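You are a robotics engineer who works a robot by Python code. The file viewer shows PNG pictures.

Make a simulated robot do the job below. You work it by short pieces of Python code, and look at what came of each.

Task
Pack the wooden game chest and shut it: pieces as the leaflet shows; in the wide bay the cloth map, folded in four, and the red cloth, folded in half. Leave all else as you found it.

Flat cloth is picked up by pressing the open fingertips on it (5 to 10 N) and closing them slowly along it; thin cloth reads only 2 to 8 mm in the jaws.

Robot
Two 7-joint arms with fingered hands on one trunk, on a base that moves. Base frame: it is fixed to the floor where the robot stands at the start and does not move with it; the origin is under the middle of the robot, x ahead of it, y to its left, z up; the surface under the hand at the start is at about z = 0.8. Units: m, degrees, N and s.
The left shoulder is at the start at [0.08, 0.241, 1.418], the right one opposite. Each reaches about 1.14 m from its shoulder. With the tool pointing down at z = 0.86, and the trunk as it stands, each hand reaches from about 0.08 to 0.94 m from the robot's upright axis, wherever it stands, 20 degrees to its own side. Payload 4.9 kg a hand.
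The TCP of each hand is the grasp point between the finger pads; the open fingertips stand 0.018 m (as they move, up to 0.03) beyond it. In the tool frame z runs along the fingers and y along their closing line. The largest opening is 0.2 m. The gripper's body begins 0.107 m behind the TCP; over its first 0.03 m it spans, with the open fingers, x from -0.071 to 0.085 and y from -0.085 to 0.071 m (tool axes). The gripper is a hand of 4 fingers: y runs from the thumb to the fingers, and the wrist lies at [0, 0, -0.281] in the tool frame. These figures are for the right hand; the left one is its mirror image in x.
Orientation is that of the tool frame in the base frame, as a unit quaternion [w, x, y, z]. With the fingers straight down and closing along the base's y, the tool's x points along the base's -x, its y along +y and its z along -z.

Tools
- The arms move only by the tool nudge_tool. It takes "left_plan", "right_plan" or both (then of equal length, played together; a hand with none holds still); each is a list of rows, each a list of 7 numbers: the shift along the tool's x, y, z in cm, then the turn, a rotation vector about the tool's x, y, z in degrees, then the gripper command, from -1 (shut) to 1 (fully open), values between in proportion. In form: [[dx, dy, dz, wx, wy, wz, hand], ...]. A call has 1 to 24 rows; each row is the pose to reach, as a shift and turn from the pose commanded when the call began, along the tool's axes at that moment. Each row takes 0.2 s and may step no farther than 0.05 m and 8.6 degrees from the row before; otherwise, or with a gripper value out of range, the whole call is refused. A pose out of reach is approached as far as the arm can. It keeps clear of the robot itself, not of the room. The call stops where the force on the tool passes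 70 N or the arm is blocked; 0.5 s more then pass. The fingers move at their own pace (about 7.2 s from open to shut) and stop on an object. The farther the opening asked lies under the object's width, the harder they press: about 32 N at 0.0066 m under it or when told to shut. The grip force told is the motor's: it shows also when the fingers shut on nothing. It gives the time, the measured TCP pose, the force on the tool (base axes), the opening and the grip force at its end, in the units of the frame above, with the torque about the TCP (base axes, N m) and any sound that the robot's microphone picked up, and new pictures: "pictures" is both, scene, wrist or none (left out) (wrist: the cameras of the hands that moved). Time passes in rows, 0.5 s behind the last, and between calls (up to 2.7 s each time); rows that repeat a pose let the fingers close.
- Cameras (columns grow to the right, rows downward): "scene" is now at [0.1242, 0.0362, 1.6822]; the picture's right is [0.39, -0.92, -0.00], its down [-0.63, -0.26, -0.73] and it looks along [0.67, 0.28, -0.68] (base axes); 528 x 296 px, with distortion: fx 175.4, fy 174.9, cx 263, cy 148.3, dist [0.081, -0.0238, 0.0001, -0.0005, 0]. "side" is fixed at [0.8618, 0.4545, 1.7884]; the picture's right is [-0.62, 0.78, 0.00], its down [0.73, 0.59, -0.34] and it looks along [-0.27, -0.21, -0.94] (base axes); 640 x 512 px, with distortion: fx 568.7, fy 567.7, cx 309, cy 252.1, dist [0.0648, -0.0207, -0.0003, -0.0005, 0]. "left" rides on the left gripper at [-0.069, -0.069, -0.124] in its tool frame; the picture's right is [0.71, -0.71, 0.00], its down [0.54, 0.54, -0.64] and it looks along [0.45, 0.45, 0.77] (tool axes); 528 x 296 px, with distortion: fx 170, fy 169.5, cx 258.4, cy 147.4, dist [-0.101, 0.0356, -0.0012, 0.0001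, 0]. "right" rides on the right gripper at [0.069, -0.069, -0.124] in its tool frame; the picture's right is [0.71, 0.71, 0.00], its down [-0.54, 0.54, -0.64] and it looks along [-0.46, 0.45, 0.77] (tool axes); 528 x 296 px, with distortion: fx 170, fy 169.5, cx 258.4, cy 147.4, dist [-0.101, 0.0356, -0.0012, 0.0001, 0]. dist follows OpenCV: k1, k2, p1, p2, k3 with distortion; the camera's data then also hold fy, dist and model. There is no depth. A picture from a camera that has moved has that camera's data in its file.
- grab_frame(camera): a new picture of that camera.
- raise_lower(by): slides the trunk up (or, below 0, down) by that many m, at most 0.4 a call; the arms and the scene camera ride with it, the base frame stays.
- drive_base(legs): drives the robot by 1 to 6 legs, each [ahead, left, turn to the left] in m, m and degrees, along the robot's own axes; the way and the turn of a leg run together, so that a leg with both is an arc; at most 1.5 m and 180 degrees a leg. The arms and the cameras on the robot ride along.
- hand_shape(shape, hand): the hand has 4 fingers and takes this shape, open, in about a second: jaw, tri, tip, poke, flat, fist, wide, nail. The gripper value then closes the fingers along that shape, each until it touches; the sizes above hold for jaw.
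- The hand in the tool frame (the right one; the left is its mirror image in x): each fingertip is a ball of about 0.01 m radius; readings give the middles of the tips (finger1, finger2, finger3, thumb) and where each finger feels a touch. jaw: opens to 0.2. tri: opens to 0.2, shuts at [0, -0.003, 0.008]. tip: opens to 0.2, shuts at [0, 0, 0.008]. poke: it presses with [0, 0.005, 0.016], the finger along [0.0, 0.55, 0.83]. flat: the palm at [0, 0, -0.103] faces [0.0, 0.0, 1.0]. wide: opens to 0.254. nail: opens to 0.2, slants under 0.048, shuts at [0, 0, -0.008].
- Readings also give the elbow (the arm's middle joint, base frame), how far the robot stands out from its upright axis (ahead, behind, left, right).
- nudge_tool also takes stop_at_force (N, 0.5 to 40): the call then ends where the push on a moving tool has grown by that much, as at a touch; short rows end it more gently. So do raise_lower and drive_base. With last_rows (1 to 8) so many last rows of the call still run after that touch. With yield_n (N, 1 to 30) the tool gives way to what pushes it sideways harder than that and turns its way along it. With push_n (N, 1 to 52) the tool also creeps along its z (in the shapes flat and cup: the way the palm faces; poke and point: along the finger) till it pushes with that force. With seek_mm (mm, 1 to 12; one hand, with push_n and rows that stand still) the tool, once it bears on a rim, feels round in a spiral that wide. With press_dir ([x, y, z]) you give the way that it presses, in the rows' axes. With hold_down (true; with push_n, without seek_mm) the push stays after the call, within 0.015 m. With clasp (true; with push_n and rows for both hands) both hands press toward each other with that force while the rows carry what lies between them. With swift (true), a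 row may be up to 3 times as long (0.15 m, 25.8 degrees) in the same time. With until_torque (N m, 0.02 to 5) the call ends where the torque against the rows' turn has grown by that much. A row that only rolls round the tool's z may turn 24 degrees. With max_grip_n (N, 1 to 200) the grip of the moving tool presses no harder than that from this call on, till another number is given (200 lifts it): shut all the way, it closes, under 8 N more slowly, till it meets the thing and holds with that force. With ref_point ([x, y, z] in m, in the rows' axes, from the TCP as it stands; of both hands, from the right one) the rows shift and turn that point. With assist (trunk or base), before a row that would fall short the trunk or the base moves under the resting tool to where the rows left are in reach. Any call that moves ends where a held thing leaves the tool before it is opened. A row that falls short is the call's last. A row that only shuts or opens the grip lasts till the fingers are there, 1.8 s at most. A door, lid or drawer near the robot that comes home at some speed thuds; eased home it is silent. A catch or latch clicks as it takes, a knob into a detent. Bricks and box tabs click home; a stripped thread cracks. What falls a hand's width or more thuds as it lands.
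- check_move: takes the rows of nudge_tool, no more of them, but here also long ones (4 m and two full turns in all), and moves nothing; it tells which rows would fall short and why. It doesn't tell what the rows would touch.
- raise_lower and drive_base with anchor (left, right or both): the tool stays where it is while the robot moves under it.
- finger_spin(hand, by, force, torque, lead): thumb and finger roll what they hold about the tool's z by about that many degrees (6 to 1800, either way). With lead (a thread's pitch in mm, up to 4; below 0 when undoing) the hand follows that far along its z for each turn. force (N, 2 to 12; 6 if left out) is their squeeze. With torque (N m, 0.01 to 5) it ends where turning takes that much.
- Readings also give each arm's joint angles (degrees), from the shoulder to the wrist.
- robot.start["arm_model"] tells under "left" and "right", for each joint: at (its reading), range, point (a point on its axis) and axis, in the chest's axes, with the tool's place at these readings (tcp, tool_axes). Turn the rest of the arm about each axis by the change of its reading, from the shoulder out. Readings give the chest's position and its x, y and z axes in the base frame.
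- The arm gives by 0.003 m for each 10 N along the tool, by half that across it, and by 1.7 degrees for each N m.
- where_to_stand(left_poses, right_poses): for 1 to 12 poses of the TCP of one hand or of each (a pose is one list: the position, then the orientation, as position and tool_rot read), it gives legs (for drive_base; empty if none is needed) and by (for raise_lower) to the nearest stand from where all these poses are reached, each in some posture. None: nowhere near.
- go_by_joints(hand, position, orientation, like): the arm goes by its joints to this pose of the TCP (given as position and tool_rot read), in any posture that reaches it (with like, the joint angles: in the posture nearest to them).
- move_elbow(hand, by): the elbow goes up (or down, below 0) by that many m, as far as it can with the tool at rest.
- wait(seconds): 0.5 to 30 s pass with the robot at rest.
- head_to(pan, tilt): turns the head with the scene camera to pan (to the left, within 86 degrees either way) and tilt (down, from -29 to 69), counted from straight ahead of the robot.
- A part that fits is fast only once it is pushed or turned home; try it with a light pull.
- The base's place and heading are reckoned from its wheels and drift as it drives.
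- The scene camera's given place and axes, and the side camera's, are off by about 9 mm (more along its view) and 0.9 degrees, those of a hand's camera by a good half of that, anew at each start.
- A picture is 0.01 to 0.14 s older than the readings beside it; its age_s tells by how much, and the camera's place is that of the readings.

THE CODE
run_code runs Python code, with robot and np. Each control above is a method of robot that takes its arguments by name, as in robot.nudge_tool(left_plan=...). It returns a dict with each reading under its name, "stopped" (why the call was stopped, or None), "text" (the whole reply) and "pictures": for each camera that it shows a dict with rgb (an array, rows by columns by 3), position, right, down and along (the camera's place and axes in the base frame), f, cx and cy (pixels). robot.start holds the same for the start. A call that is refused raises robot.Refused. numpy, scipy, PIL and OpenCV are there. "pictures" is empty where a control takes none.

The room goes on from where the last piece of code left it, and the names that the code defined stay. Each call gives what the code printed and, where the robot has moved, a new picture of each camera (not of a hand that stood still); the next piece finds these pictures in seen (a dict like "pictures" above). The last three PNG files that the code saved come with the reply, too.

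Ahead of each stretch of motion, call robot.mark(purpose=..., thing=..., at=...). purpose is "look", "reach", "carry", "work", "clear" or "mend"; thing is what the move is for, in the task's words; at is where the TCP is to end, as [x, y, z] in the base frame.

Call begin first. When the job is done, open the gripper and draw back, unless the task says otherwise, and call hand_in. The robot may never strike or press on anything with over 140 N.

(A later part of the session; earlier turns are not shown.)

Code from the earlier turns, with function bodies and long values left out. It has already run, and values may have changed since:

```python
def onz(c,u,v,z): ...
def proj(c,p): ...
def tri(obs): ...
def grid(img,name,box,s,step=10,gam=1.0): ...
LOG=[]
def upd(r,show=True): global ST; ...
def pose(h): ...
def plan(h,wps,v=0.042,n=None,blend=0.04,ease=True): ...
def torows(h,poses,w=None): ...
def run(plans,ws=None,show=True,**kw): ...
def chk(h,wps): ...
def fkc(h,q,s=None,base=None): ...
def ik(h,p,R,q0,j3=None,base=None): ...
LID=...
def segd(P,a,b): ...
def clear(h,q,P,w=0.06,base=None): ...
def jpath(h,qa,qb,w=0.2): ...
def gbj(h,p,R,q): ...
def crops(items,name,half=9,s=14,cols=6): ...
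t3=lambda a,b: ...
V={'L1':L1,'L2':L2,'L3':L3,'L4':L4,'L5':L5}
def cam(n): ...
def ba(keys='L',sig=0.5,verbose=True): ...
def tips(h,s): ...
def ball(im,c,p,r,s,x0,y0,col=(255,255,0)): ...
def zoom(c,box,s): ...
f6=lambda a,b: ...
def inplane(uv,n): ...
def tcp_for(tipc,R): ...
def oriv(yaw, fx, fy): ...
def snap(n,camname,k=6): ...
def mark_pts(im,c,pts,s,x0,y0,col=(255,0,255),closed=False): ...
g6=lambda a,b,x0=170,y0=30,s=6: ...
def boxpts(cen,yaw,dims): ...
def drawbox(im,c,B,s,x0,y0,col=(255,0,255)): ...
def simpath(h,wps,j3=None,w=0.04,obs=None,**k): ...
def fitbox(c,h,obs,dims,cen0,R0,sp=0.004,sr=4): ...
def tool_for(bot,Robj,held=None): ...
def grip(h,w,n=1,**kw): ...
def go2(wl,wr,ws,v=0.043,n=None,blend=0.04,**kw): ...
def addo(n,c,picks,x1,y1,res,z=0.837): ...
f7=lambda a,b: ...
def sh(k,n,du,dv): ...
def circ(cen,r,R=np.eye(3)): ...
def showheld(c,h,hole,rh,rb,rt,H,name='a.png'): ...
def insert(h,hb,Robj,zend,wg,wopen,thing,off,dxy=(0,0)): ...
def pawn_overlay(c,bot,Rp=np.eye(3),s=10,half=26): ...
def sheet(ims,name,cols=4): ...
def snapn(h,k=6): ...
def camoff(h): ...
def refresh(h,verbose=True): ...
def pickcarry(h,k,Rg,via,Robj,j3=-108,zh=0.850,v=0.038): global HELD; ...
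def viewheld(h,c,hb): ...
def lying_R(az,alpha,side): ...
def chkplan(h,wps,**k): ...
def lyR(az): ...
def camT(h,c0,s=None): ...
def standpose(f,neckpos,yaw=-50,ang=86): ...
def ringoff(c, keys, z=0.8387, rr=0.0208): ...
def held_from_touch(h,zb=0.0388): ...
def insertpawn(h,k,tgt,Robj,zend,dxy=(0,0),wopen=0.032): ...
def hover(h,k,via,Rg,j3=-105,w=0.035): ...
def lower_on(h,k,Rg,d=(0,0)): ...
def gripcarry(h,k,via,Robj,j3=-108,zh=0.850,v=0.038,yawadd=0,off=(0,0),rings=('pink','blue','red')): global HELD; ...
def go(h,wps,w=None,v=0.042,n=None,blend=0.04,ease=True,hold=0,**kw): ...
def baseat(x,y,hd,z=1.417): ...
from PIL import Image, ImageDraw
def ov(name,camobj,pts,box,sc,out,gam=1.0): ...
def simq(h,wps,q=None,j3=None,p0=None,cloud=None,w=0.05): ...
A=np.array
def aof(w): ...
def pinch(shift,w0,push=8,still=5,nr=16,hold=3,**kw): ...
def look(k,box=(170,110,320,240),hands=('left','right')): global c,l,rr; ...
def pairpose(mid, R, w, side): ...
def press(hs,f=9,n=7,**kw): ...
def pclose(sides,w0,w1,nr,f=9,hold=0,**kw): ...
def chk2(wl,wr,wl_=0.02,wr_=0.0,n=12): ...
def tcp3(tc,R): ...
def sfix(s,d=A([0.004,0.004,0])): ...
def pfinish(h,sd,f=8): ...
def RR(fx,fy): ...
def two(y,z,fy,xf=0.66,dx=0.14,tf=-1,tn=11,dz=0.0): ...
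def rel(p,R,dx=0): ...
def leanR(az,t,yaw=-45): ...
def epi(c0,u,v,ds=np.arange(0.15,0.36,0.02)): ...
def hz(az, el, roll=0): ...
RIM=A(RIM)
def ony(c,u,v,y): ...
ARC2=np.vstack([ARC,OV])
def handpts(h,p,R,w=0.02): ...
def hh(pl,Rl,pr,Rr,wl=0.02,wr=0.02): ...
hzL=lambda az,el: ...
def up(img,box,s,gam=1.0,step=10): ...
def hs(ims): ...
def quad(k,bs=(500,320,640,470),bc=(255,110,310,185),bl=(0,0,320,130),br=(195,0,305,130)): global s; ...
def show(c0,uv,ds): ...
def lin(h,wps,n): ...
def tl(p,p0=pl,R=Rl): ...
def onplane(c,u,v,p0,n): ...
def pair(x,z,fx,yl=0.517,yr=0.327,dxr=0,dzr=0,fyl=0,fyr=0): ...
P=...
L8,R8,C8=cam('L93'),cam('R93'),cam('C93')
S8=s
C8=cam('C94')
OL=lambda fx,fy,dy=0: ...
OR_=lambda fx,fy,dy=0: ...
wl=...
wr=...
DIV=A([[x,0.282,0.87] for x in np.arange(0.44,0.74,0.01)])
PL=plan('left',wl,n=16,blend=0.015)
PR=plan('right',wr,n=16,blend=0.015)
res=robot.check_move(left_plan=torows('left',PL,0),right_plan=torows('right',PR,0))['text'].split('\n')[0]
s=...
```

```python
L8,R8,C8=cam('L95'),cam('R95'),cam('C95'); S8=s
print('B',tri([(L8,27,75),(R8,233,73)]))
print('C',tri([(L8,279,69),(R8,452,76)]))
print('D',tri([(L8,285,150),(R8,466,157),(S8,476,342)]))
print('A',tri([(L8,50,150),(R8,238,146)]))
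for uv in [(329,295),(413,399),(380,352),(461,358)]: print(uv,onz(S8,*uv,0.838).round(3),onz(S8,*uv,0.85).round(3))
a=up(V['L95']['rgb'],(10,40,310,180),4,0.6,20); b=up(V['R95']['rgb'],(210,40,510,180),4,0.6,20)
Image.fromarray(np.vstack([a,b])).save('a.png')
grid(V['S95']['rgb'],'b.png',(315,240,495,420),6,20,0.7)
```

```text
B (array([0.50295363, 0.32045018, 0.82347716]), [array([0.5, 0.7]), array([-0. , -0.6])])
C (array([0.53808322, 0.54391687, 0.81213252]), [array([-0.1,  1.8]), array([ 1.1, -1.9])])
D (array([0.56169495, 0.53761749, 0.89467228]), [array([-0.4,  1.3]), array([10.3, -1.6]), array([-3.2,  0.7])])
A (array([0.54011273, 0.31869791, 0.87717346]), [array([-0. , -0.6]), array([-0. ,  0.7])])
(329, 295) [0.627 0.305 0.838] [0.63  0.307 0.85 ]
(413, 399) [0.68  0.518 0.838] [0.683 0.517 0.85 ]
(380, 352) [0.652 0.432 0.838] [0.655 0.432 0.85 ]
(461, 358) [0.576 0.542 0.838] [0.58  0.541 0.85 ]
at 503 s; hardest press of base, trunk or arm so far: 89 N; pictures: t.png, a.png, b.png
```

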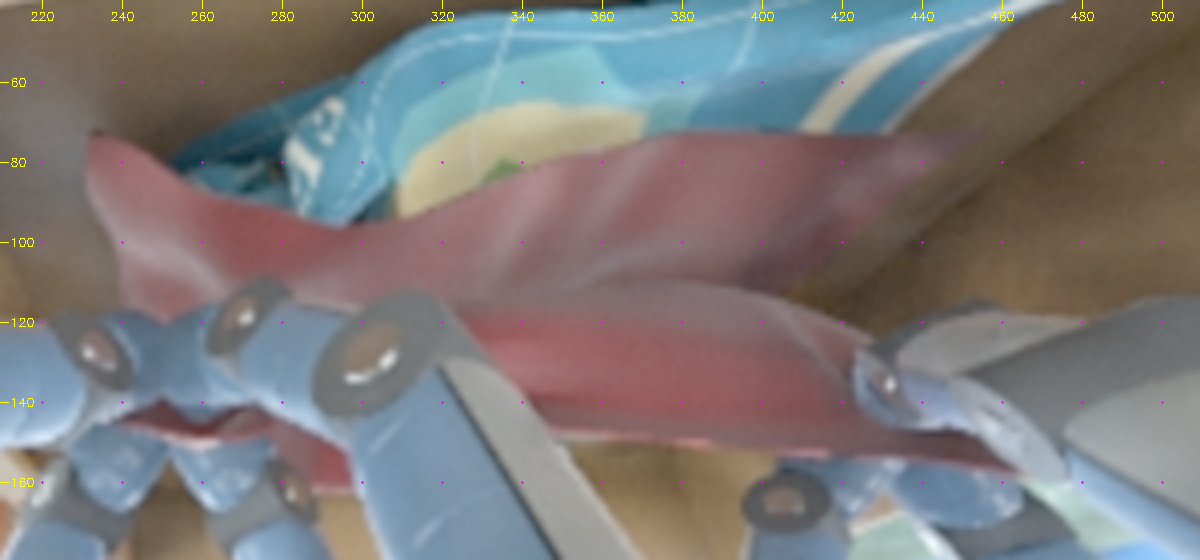

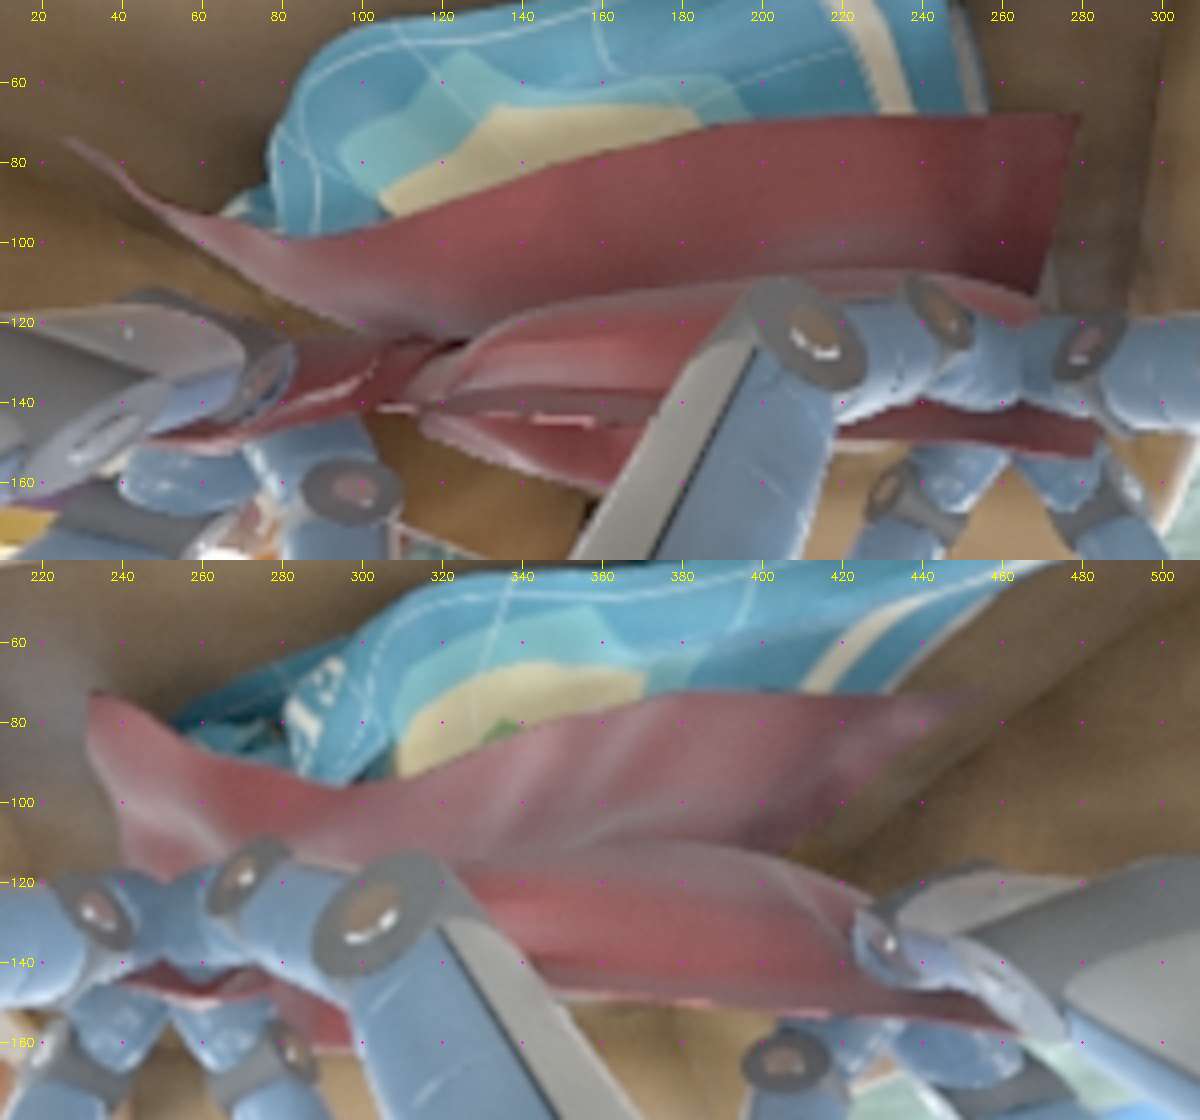

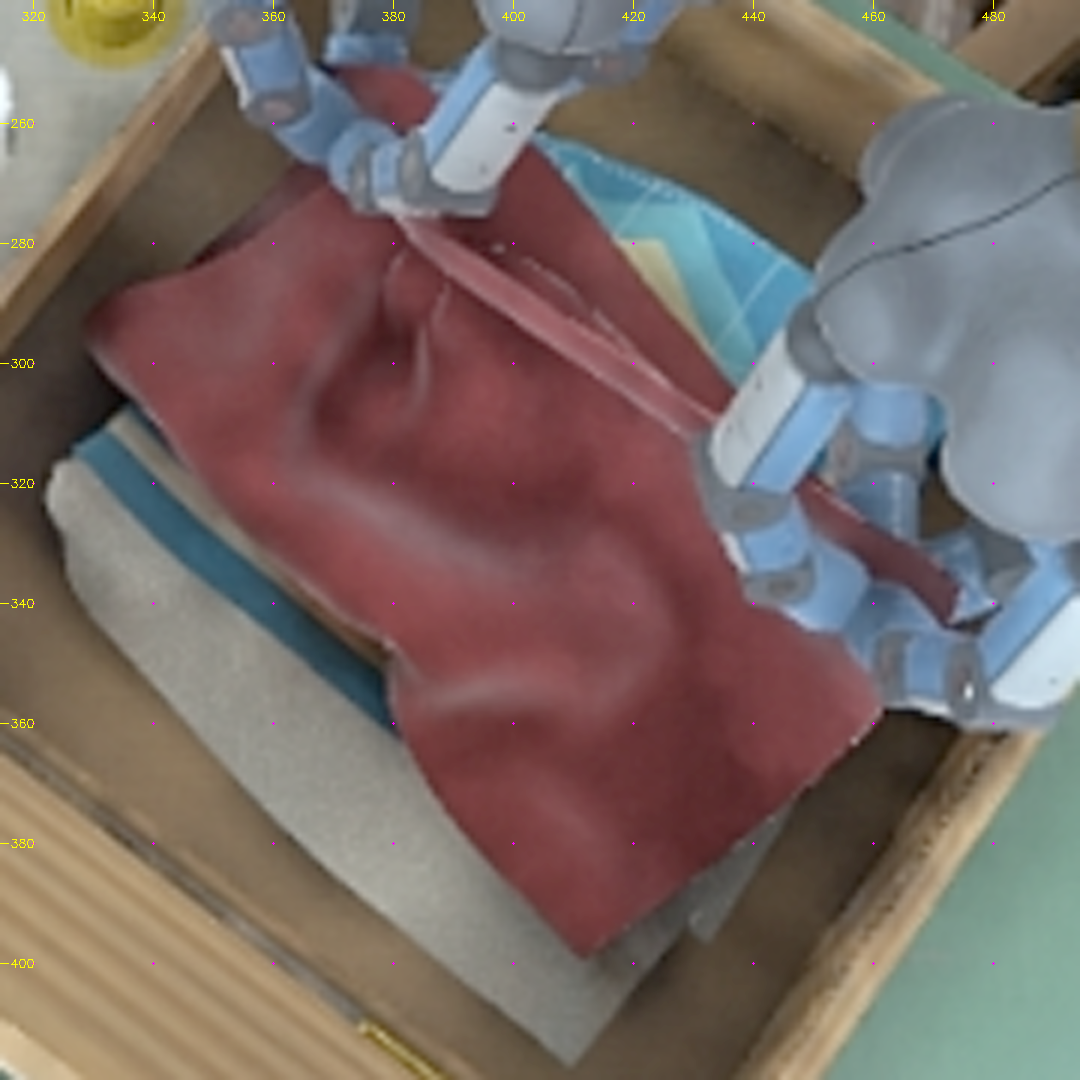

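```python
pl,Rl=pose('left'); pr,Rr=pose('right')
def relp(p,R,out):
    ps=[(p+A([-0.0003,0,0.0008])*k,R,0) for k in range(1,9)]
    q=ps[-1][0]
    for d in ([-0.004,0,0.006],[-0.01,0,0.017],[-0.016,0,0.032],[-0.022,0,0.055]): ps.append((q+A(d),R,0))
    q=ps[-1][0]
    for t in (0.22,0.47,0.72,0.92,1.0): ps.append((q+A(out)*t,R,0))
    return ps
PL=relp(pl,Rl,[-0.005,0.05,0.10]); PR=relp(pr,Rr,[0.0,-0.01,0.12])
ws=[0.03,0.036,0.042,0.048,0.052]+[0.054]*12
res=robot.check_move(left_plan=torows('left',PL,ws),right_plan=torows('right',PR,ws))['text'].split('\n')[0]; print(res)
if res.startswith('every'):
    robot.mark(purpose='clear',thing='red cloth',at=[float(x) for x in PL[-1][0]])
    r=run({'left':PL,'right':PR},{'left':ws,'right':ws})
    look(96,box=(280,130,400,240)); s=sfix(snap('S96','side',2)); grid(V['S96']['rgb'],'c.png',(300,220,520,440),5,20,0.8)
```

```text
every row is in reach
t 508.4 stopped: None base [0.0232, 0.6558, 0.2] chest [0.0267, 0.6508, 1.416]
left [0.5313, 0.5687, 1.0398] [0.042, 0.923, 0.332, 0.19] F [-0.9, -2.0, 0.8] w 0.0539 g 0.1 q [10.6, 90.3, -106.6, 124.0, 61.6, -88.5, 66.6] elb [0.549, 0.938, 1.406]
right [0.5114, 0.3208, 1.054] [0.173, 0.423, 0.886, 0.081] F [0.3, -0.1, 1.6] w 0.0532 g 0.1 q [86.0, 79.7, -105.0, 146.6, 51.9, -80.4, 24.5] elb [0.172, -0.021, 1.326]
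at 508 s; hardest press of base, trunk or arm so far: 89 N; pictures: scene, right, left, side, a.png, b.png, c.png
```

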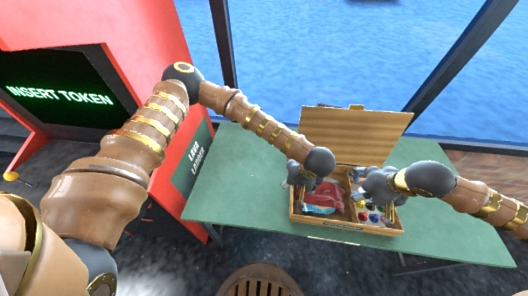

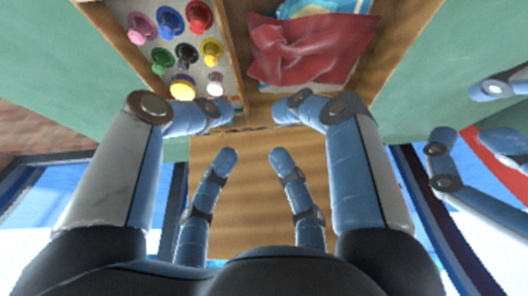

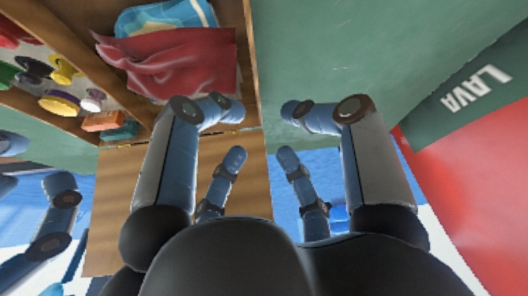

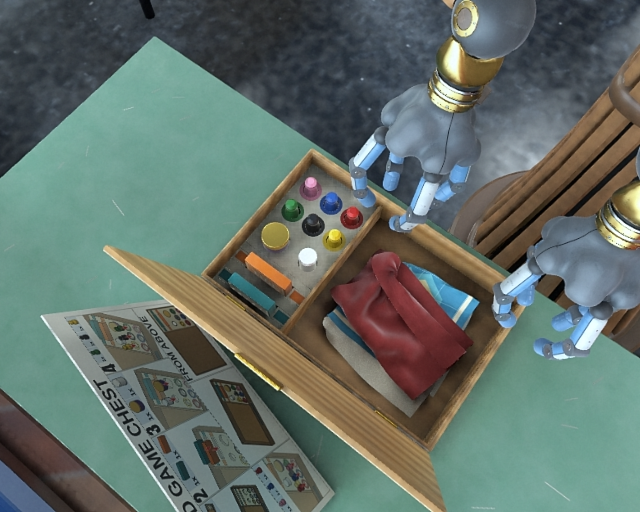

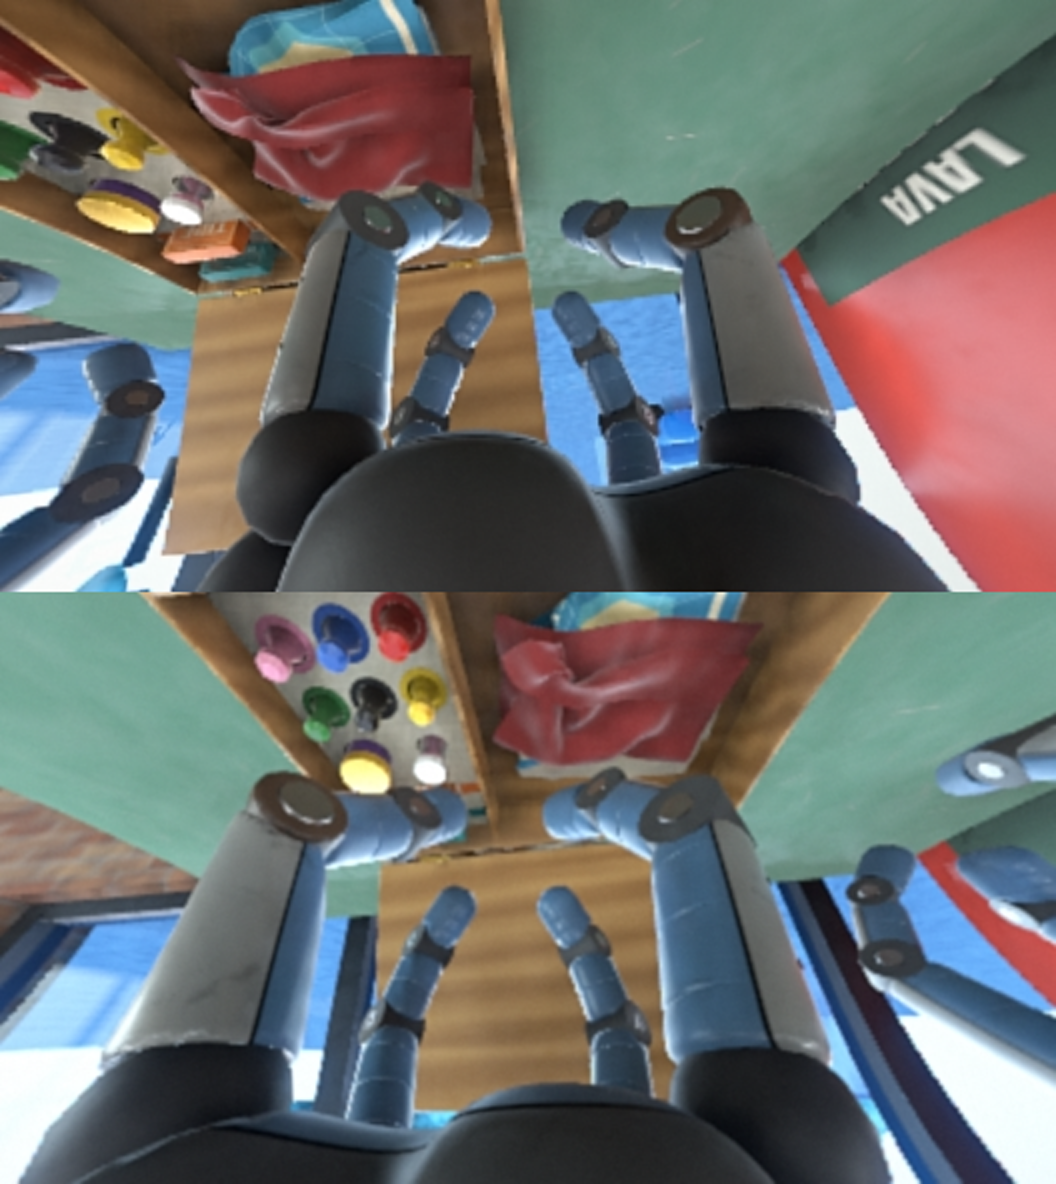

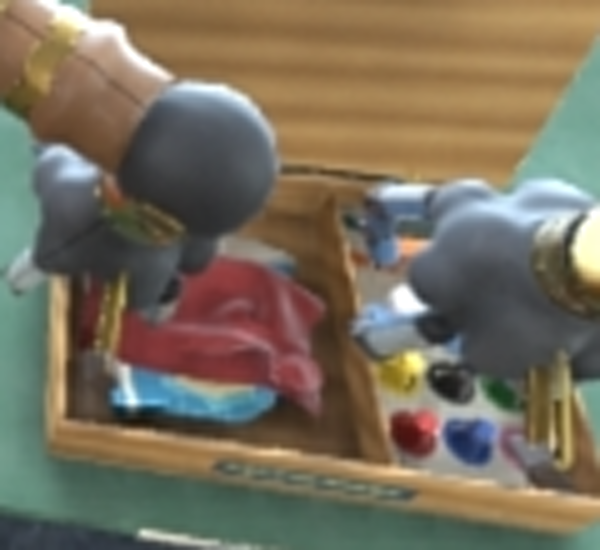

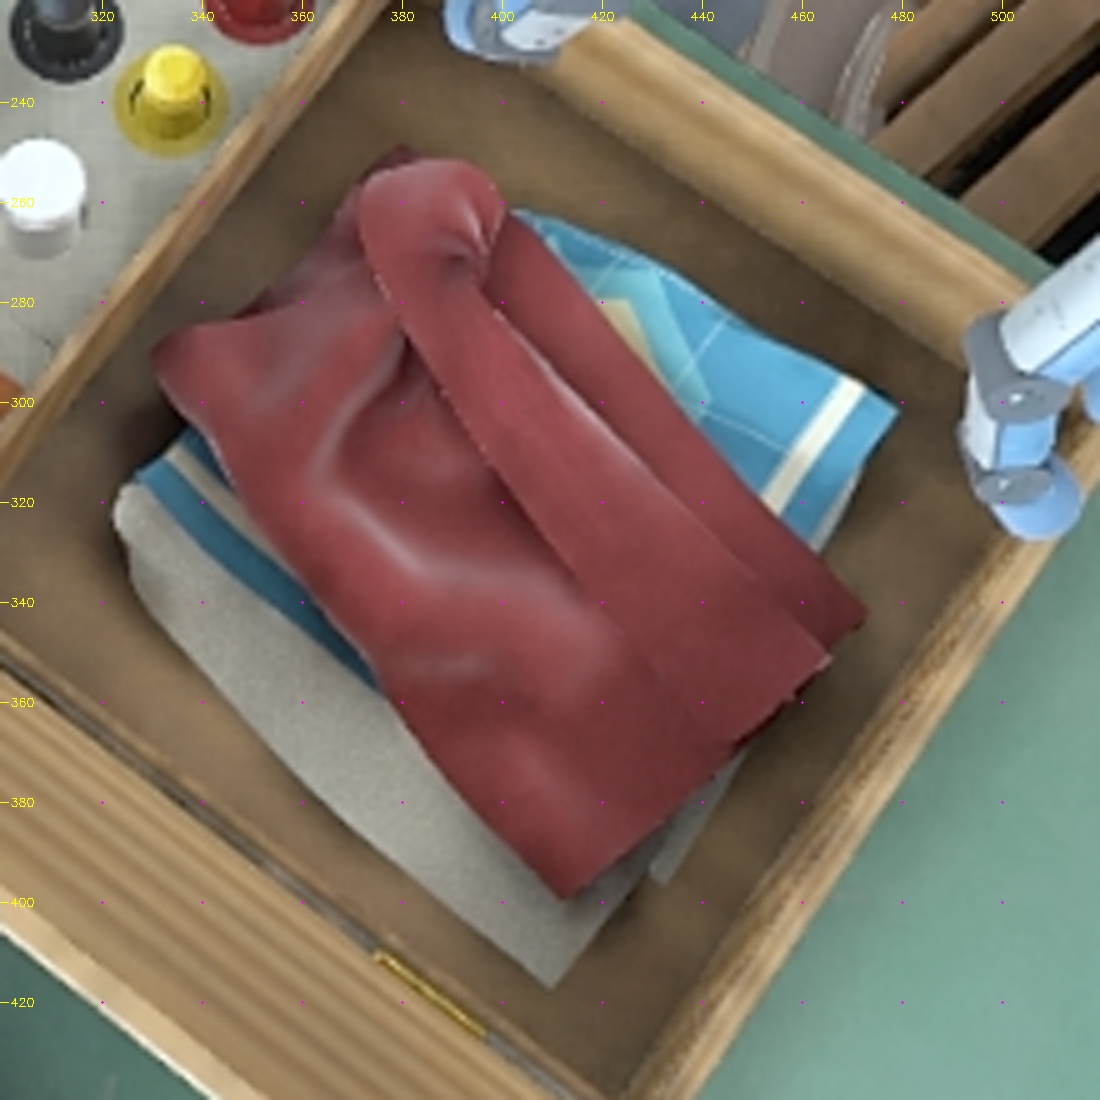

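```python
look(97,box=(280,130,400,240)); s=sfix(snap('S97','side',8))
L8,R8,C8=cam('L97'),cam('R97'),cam('C97'); S8=s
grid(V['L97']['rgb'],'a.png',(80,10,250,110),7,10,0.7)
grid(V['R97']['rgb'],'b.png',(235,0,390,100),8,10,0.7)
im=V['S97']['rgb'].astype(float); im=np.clip((im-20)*1.7,0,255).astype(np.uint8)
grid(im,'c.png',(325,240,485,405),7,10,0.9)
```

```text
at 508 s; hardest press of base, trunk or arm so far: 89 N; pictures: a.png, b.png, c.png
```

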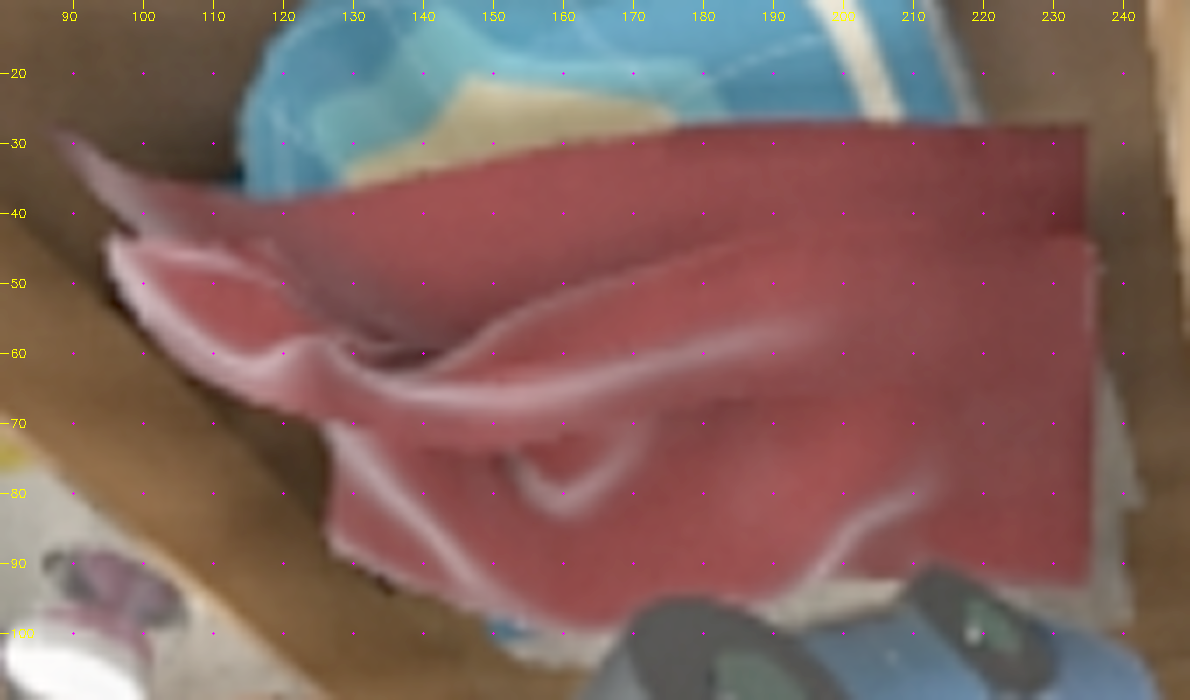

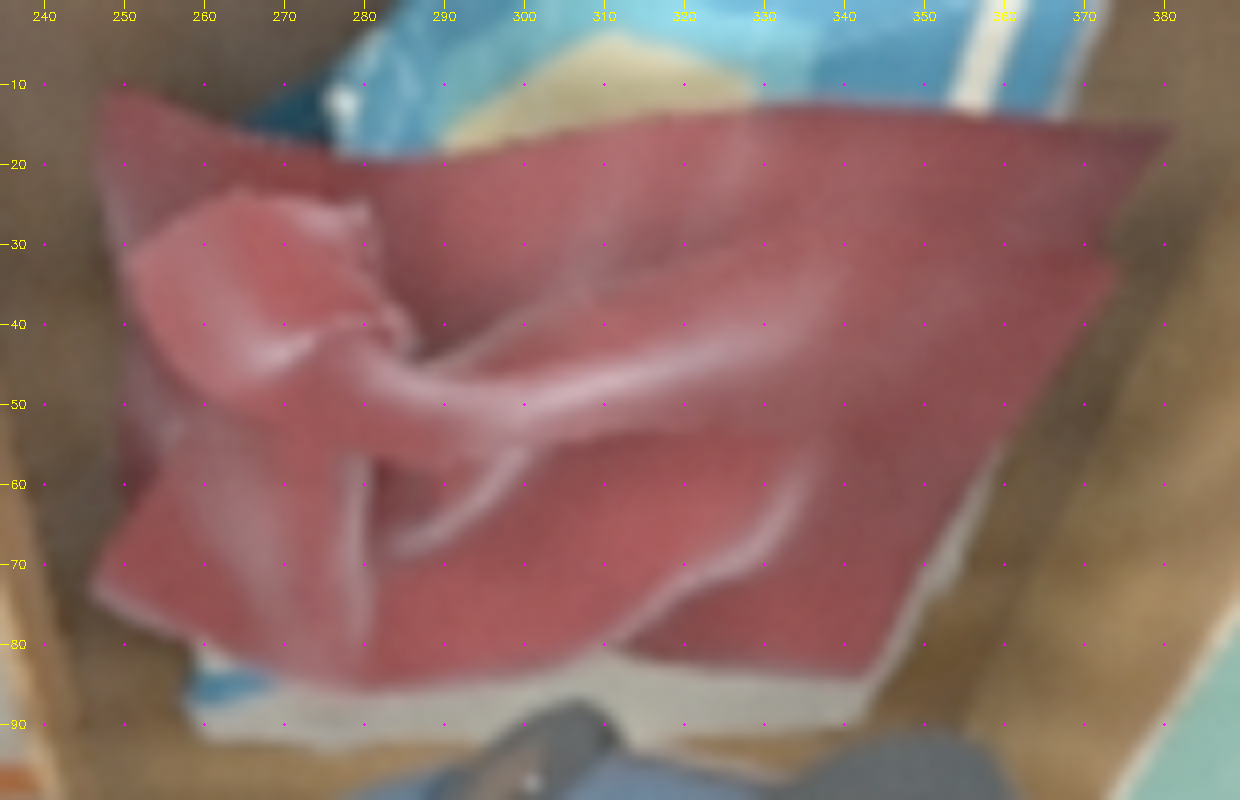

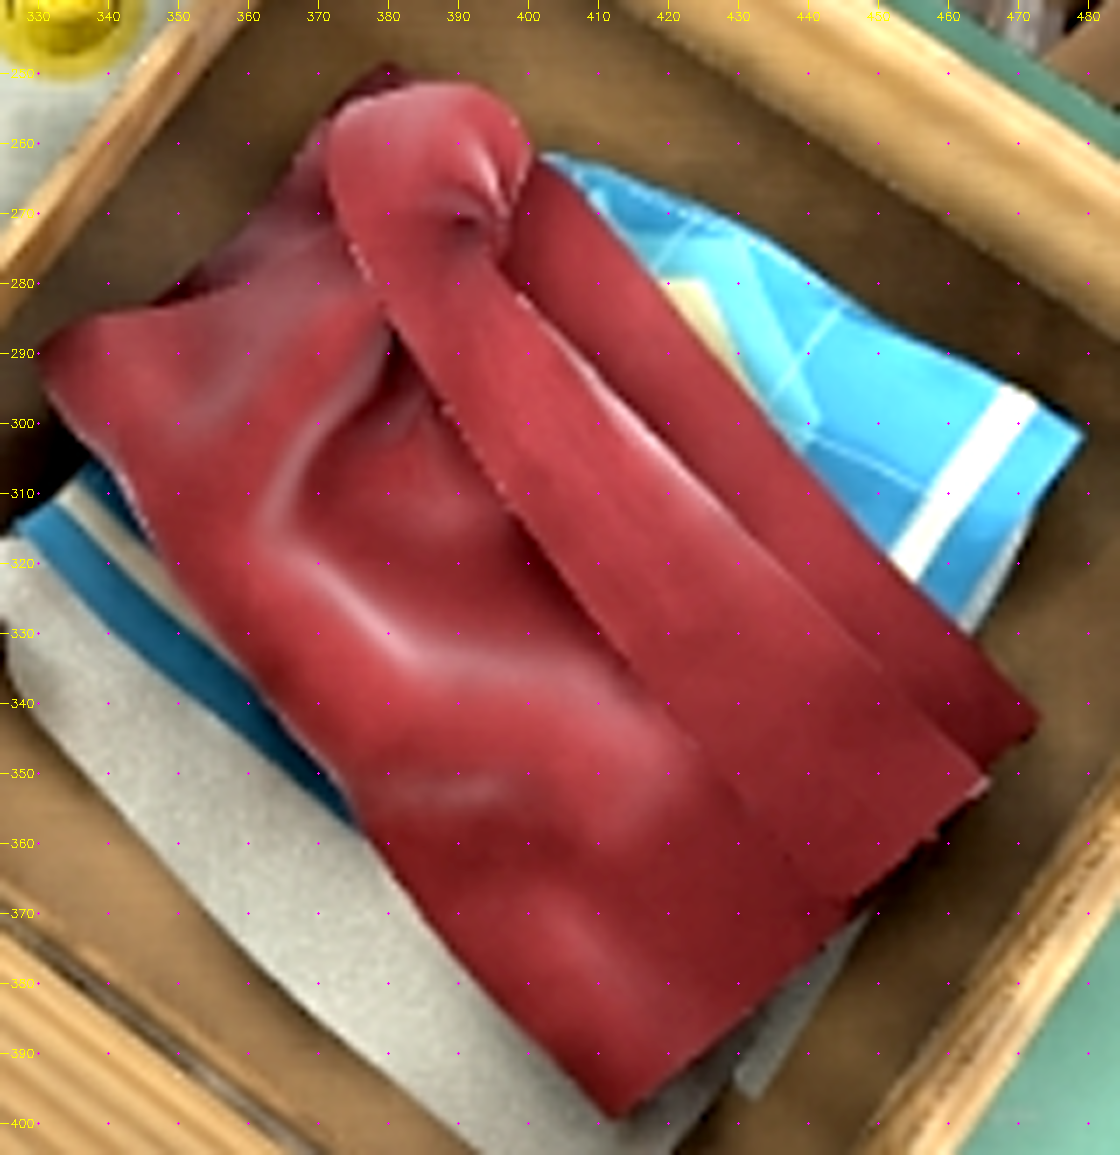

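```python
print('A',tri([(S8,372,258),(L8,95,44),(R8,250,32)]))
print('A2',tri([(S8,391,251),(L8,116,45),(R8,266,23)]))
print('A3',tri([(S8,399,259),(R8,280,25)]))
print('knot',tri([(S8,392,271),(L8,125,58),(R8,276,40)]))
print('crease L',tri([(S8,466,351),(L8,235.5,44),(R8,374,34)]))
print('C',tri([(S8,473,342),(L8,234.5,27.5),(R8,381,16)]))
print('foldL',tri([(S8,412,399),(L8,235,93),(R8,343,84)]))
print('foldR',tri([(S8,330,291),(L8,126,88),(R8,246,73)]))
def shz(uv,zs):
    print(uv)
    for z in zs:
        p=onz(S8,*uv,z); print('  ',p.round(3),'L',np.ravel(proj(L8,p)).round(0),'R',np.ravel(proj(R8,p)).round(0))
for uv in [(377,279),(389,298),(400,312),(415,335),(445,369),(405,288),(425,311)]: shz(uv,(0.83,0.84,0.85,0.86,0.87,0.88))
```

```text
A (array([0.52464838, 0.3207848 , 0.83605841]), [array([-0.5, -0.9]), array([2.7, 3.2]), array([ 0.3, -3. ])])
A2 (array([0.51045645, 0.3501863 , 0.85279788]), [array([-0.1,  6.7]), array([-12.6,  -3.3]), array([ 2.6, -0.6])])
A3 (array([0.50908288, 0.36473181, 0.86762698]), [array([0.5, 0.2]), array([-0.6,  0.2])])
knot (array([0.53372085, 0.36426059, 0.85927654]), [array([-1.8,  0.2]), array([-1.7, -0.2]), array([ 2.5, -1. ])])
crease L (array([0.55849175, 0.54220886, 0.82422092]), [array([-1.1,  0.1]), array([-0.3,  0.4]), array([ 1.5, -1.1])])
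C (array([0.5348688 , 0.54466807, 0.81531097]), [array([-0.6,  0.3]), array([-0.3,  0.4]), array([ 1.2, -1. ])])
foldL (array([0.67701763, 0.52035531, 0.8204181 ]), [array([1.5, 0.4]), array([-0. ,  0.3]), array([-1., -0.])])
foldR (array([0.61576839, 0.29839646, 0.82692379]), [array([-0.1, -1.6]), array([1.9, 0.2]), array([-0.3,  0. ])])
(377, 279)
   [0.55  0.352 0.83 ] L [129.  57.] R [270.  40.]
   [0.553 0.353 0.84 ] L [129.  62.] R [271.  45.]
   [0.556 0.354 0.85 ] L [129.  67.] R [272.  50.]
   [0.559 0.355 0.86 ] L [129.  72.] R [273.  55.]
   [0.563 0.356 0.87 ] L [129.  78.] R [274.  60.]
   [0.566 0.357 0.88 ] L [130.  83.] R [275.  65.]
(389, 298)
   [0.565 0.389 0.83 ] L [153.  61.] R [290.  46.]
   [0.568 0.389 0.84 ] L [153.  66.] R [291.  50.]
   [0.571 0.39  0.85 ] L [153.  71.] R [292.  55.]
   [0.574 0.391 0.86 ] L [153.  76.] R [294.  60.]
   [0.577 0.391 0.87 ] L [153.  81.] R [295.  65.]
   [0.58  0.392 0.88 ] L [154.  87.] R [296.  70.]
(400, 312)
   [0.573 0.418 0.83 ] L [171.  63.] R [306.  49.]
   [0.576 0.418 0.84 ] L [171.  68.] R [307.  53.]
   [0.579 0.419 0.85 ] L [171.  73.] R [308.  58.]
   [0.582 0.419 0.86 ] L [171.  78.] R [309.  63.]
   [0.585 0.419 0.87 ] L [171.  83.] R [310.  68.]
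   [0.588 0.42  0.88 ] L [171.  88.] R [311.  73.]
(415, 335)
   [0.59  0.461 0.83 ] L [196.  68.] R [327.  55.]
   [0.593 0.461 0.84 ] L [196.  72.] R [328.  59.]
   [0.596 0.461 0.85 ] L [196.  77.] R [329.  64.]
   [0.598 0.461 0.86 ] L [196.  82.] R [330.  69.]
   [0.601 0.461 0.87 ] L [196.  86.] R [331.  73.]
   [0.604 0.46  0.88 ] L [196.  91.] R [332.  78.]
(445, 369)
   [0.606 0.532 0.83 ] L [235.  70.] R [360.  59.]
   [0.609 0.531 0.84 ] L [234.  74.] R [361.  64.]
   [0.611 0.53  0.85 ] L [234.  79.] R [362.  68.]
   [0.614 0.53  0.86 ] L [234.  83.] R [363.  73.]
   [0.617 0.529 0.87 ] L [234.  88.] R [363.  77.]
   [0.619 0.528 0.88 ] L [234.  93.] R [364.  82.]
(405, 288)
   [0.532 0.4   0.83 ] L [148.  43.] R [298.  27.]
   [0.536 0.4   0.84 ] L [148.  49.] R [299.  32.]
   [0.539 0.401 0.85 ] L [149.  54.] R [300.  37.]
   [0.543 0.401 0.86 ] L [149.  60.] R [302.  42.]
   [0.546 0.402 0.87 ] L [149.  65.] R [303.  48.]
   [0.55  0.402 0.88 ] L [149.  71.] R [304.  53.]
(425, 311)
   [0.545 0.451 0.83 ] L [181.  46.] R [327.  31.]
   [0.548 0.451 0.84 ] L [181.  51.] R [328.  36.]
   [0.551 0.451 0.85 ] L [181.  56.] R [329.  41.]
   [0.555 0.451 0.86 ] L [181.  62.] R [330.  47.]
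   [0.558 0.45  0.87 ] L [181.  67.] R [331.  52.]
   [0.561 0.45  0.88 ] L [181.  73.] R [332.  58.]
at 508 s; hardest press of base, trunk or arm so far: 89 N; pictures: none, as the robot has not moved
```

```python
robot.mark(purpose='mend',thing='red cloth (turn its turned-back edge forward)',at=[0.59,0.40,0.85])
r=robot.hand_shape(shape='poke',hand='right'); upd(r,False); LOG.append(r['text'])
print([l for l in r['text'].split('\n') if l.startswith('right')])
look(98,box=(330,130,460,240),hands=('right',)); s=sfix(snap('S98','side',2)); grid(V['S98']['rgb'],'c.png',(300,20,560,280),4,20,0.8)
```

```text
['right_position: [0.5112, 0.3209, 1.0538]', 'right_tool_rot: [0.173, 0.423, 0.886, 0.081]', 'right_contact_force: [0.1, -0.2, 1.7]', 'right_moment: [0.04, 0.33, -0.11]', 'right_width: 0.0', 'right_grip_force: 0.0', 'right_shape: poke', 'right_fingertips: [[0.0323, -0.0006, -0.0336], [0.0008, 0.0339, -0.0344], [-0.0318, -0.0003, -0.0345], [0.0, 0.0021, 0.0053]]', 'right_joint angles: [86.0, 79.7, -105.1, 146.6, 51.8, -80.4, 24.6]', 'right_elbow: [0.172, -0.021, 1.325]']
at 510 s; hardest press of base, trunk or arm so far: 89 N; pictures: scene, right, side, a.png, b.png, c.png
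```

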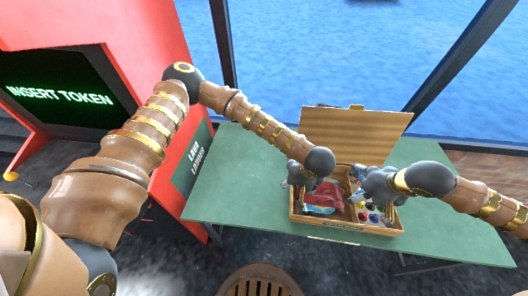

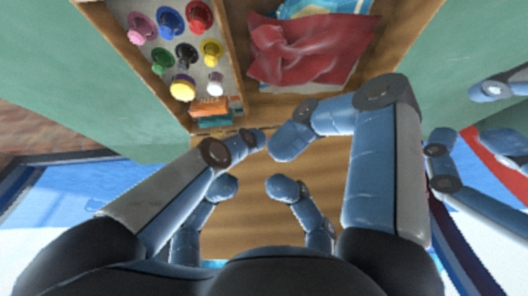

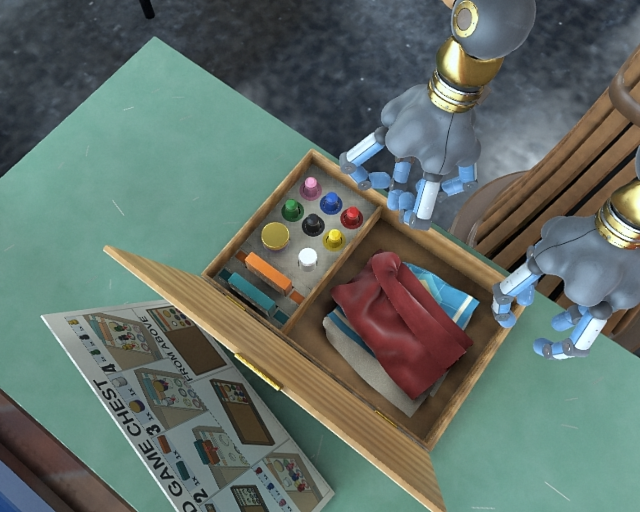

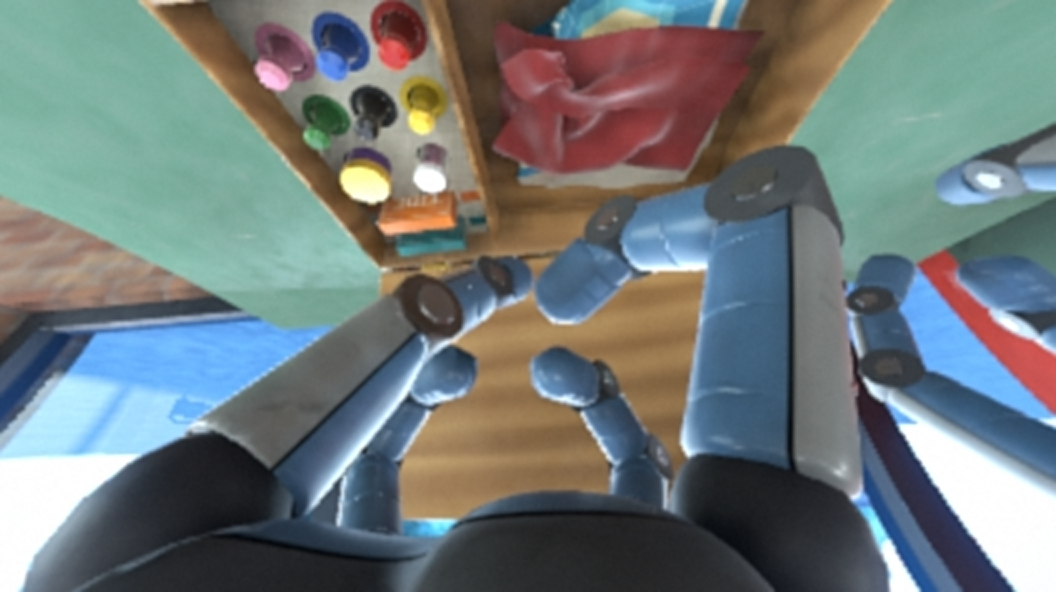

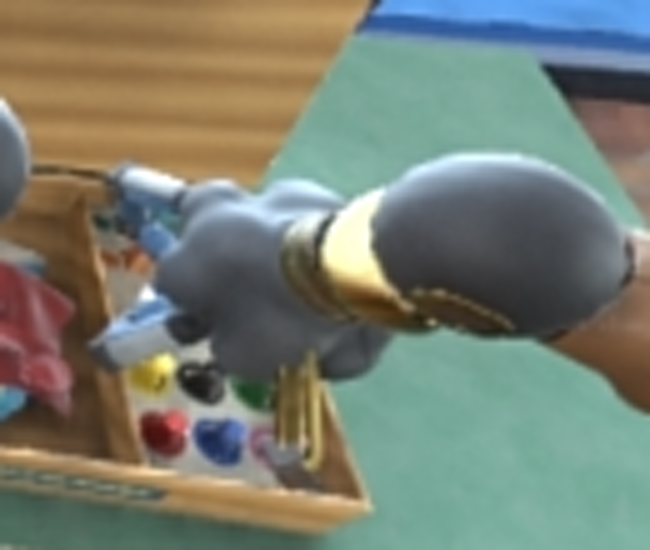

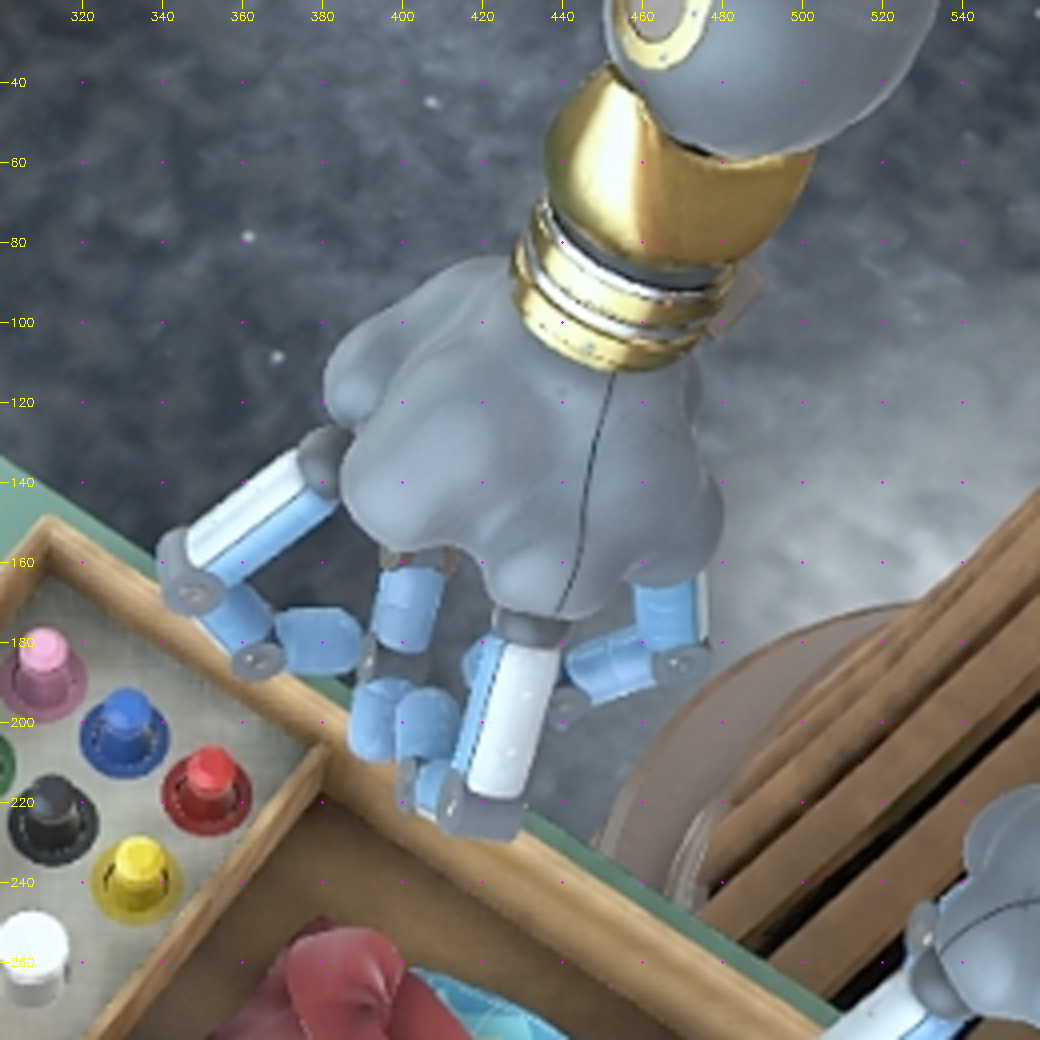

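```python
PB=A([0,0.002,0.0053])
def pokepts(p,R):
    S=[(PB,0.01),(A([0,-0.012,-0.012]),0.011),(A([0,-0.056,-0.036]),0.013),(A([0,-0.034,-0.024]),0.011)]
    for a,b in [(1,0),(0,1),(-1,0)]:
        S+=[(A([.033*a,.033*b,-.034]),.011),(A([.056*a,.056*b,-.029]),.012),(A([.073*a,.073*b,-.038]),.011),(A([.09*a,.09*b,-.047]),.013),(A([.075*a,.075*b,-.08]),.013)]
    return [(p+R@c,r) for c,r in S]
def boxd(p,lo,hi):
    d=np.maximum(np.maximum(A(lo)-p,p-A(hi)),0); return np.linalg.norm(d)
WALLS={'front':([0.433,0.114,0.8],[0.444,0.577,0.879]),'left':([0.433,0.566,0.8],[0.746,0.577,0.879]),'div':([0.433,0.275,0.8],[0.746,0.287,0.872]),'back':([0.73,0.114,0.8],[0.746,0.577,0.879])}
def pk(b,az,t,yaw=45):
    R=leanR(az,t,yaw); return (A(b)-R@PB,R)
path=[pk([0.592,0.396,0.875],135,0),pk([0.590,0.398,0.843],135,2),pk([0.565,0.408,0.843],135,4),pk([0.553,0.43,0.843],130,7),pk([0.550,0.47,0.841],125,13),pk([0.550,0.505,0.839],120,20),pk([0.537,0.521,0.839],120,22),pk([0.512,0.523,0.847],122,22),pk([0.505,0.52,0.89],122,20)]
for p,R in path:
    S=pokepts(p,R); print((p+R@PB).round(3),{k:round(min(boxd(c,*v)-r for c,r in S),3) for k,v in WALLS.items()},'low',[ (c.round(3).tolist(),round(c[2]-r,3)) for c,r in sorted(S[2:],key=lambda s:s[0][2]-s[1])[:1]])
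simq('right',[(A([0.57,0.37,0.98]),oriv(0,8,0))]+path,cloud=LID)
wl=[(A([0.53,0.78,0.99]),pose('left')[1])]; simq('left',wl,cloud=ARC2)
```

```text
[0.592 0.396 0.875] {'front': np.float64(0.085), 'left': np.float64(0.105), 'div': np.float64(0.058), 'back': np.float64(0.074)} low [([0.617, 0.371, 0.904], np.float64(0.893))]
[0.59  0.398 0.843] {'front': np.float64(0.074), 'left': np.float64(0.095), 'div': np.float64(0.037), 'back': np.float64(0.062)} low [([0.616, 0.372, 0.871], np.float64(0.86))]
[0.565 0.408 0.843] {'front': np.float64(0.05), 'left': np.float64(0.087), 'div': np.float64(0.045), 'back': np.float64(0.086)} low [([0.592, 0.381, 0.87], np.float64(0.859))]
[0.553 0.43  0.843] {'front': np.float64(0.04), 'left': np.float64(0.067), 'div': np.float64(0.063), 'back': np.float64(0.096)} low [([0.581, 0.402, 0.868], np.float64(0.857))]
[0.55  0.47  0.841] {'front': np.float64(0.038), 'left': np.float64(0.034), 'div': np.float64(0.097), 'back': np.float64(0.096)} low [([0.579, 0.44, 0.862], np.float64(0.851))]
[0.55  0.505 0.839] {'front': np.float64(0.039), 'left': np.float64(0.01), 'div': np.float64(0.126), 'back': np.float64(0.094)} low [([0.579, 0.473, 0.855], np.float64(0.844))]
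[0.537 0.521 0.839] {'front': np.float64(0.027), 'left': np.float64(0.001), 'div': np.float64(0.141), 'back': np.float64(0.106)} low [([0.567, 0.488, 0.853], np.float64(0.842))]
[0.512 0.523 0.847] {'front': np.float64(0.004), 'left': np.float64(0.004), 'div': np.float64(0.143), 'back': np.float64(0.131)} low [([0.542, 0.49, 0.861], np.float64(0.85))]
[0.505 0.52  0.89 ] {'front': np.float64(0.036), 'left': np.float64(0.037), 'div': np.float64(0.152), 'back': np.float64(0.151)} low [([0.535, 0.488, 0.906], np.float64(0.895))]
[0.57 0.37 0.98] q [  65.   87. -111.  128.   66.  -72.  -22.] elb [0.32 0.02 1.37] wr [0.52 0.37 1.26] e 0.0 {}
[0.593 0.395 0.88 ] q [  53.   85. -120.  112.   72.  -64.  -71.] elb [0.39 0.08 1.35] wr [0.59 0.39 1.16] e 0.0 {}
[0.592 0.396 0.848] q [  53.   82. -122.  108.   72.  -62.  -73.] elb [0.39 0.08 1.33] wr [0.59 0.38 1.13] e 0.0 {}
[0.567 0.406 0.848] q [  54.   81. -123.  111.   73.  -62.  -72.] elb [0.38 0.07 1.33] wr [0.58 0.39 1.13] e 0.0 {}
[0.555 0.428 0.848] q [  54.   80. -122.  112.   74.  -62.  -73.] elb [0.38 0.08 1.32] wr [0.57 0.4  1.13] e 0.0 {}
[0.552 0.468 0.846] q [  53.   77. -120.  109.   79.  -61.  -76.] elb [0.39 0.09 1.3 ] wr [0.58 0.41 1.12] e 0.0 {}
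[0.552 0.502 0.843] q [  53.   74. -118.  106.   85.  -59.  -81.] elb [0.39 0.09 1.27] wr [0.6  0.41 1.11] e 0.0 {}
[0.539 0.518 0.843] q [  53.   73. -118.  107.   85.  -59.  -81.] elb [0.38 0.1  1.27] wr [0.59 0.42 1.11] e 0.0 {}
[0.514 0.52  0.851] q [  54.   74. -119.  111.   84.  -59.  -78.] elb [0.38 0.09 1.27] wr [0.57 0.42 1.11] e 0.0 {}
[0.507 0.517 0.894] q [  55.   77. -117.  117.   84.  -61.  -73.] elb [0.38 0.08 1.3 ] wr [0.55 0.43 1.16] e 0.0 {}
[0.53 0.78 0.99] q [  39.   94. -120.  138.   48.  -76.   58.] elb [0.47 1.15 1.43] wr [0.43 0.77 1.26] e 0.0 {'up': 0.003, 'fore': 0.013}
at 510 s; hardest press of base, trunk or arm so far: 89 N; pictures: none, as the robot has not moved
```

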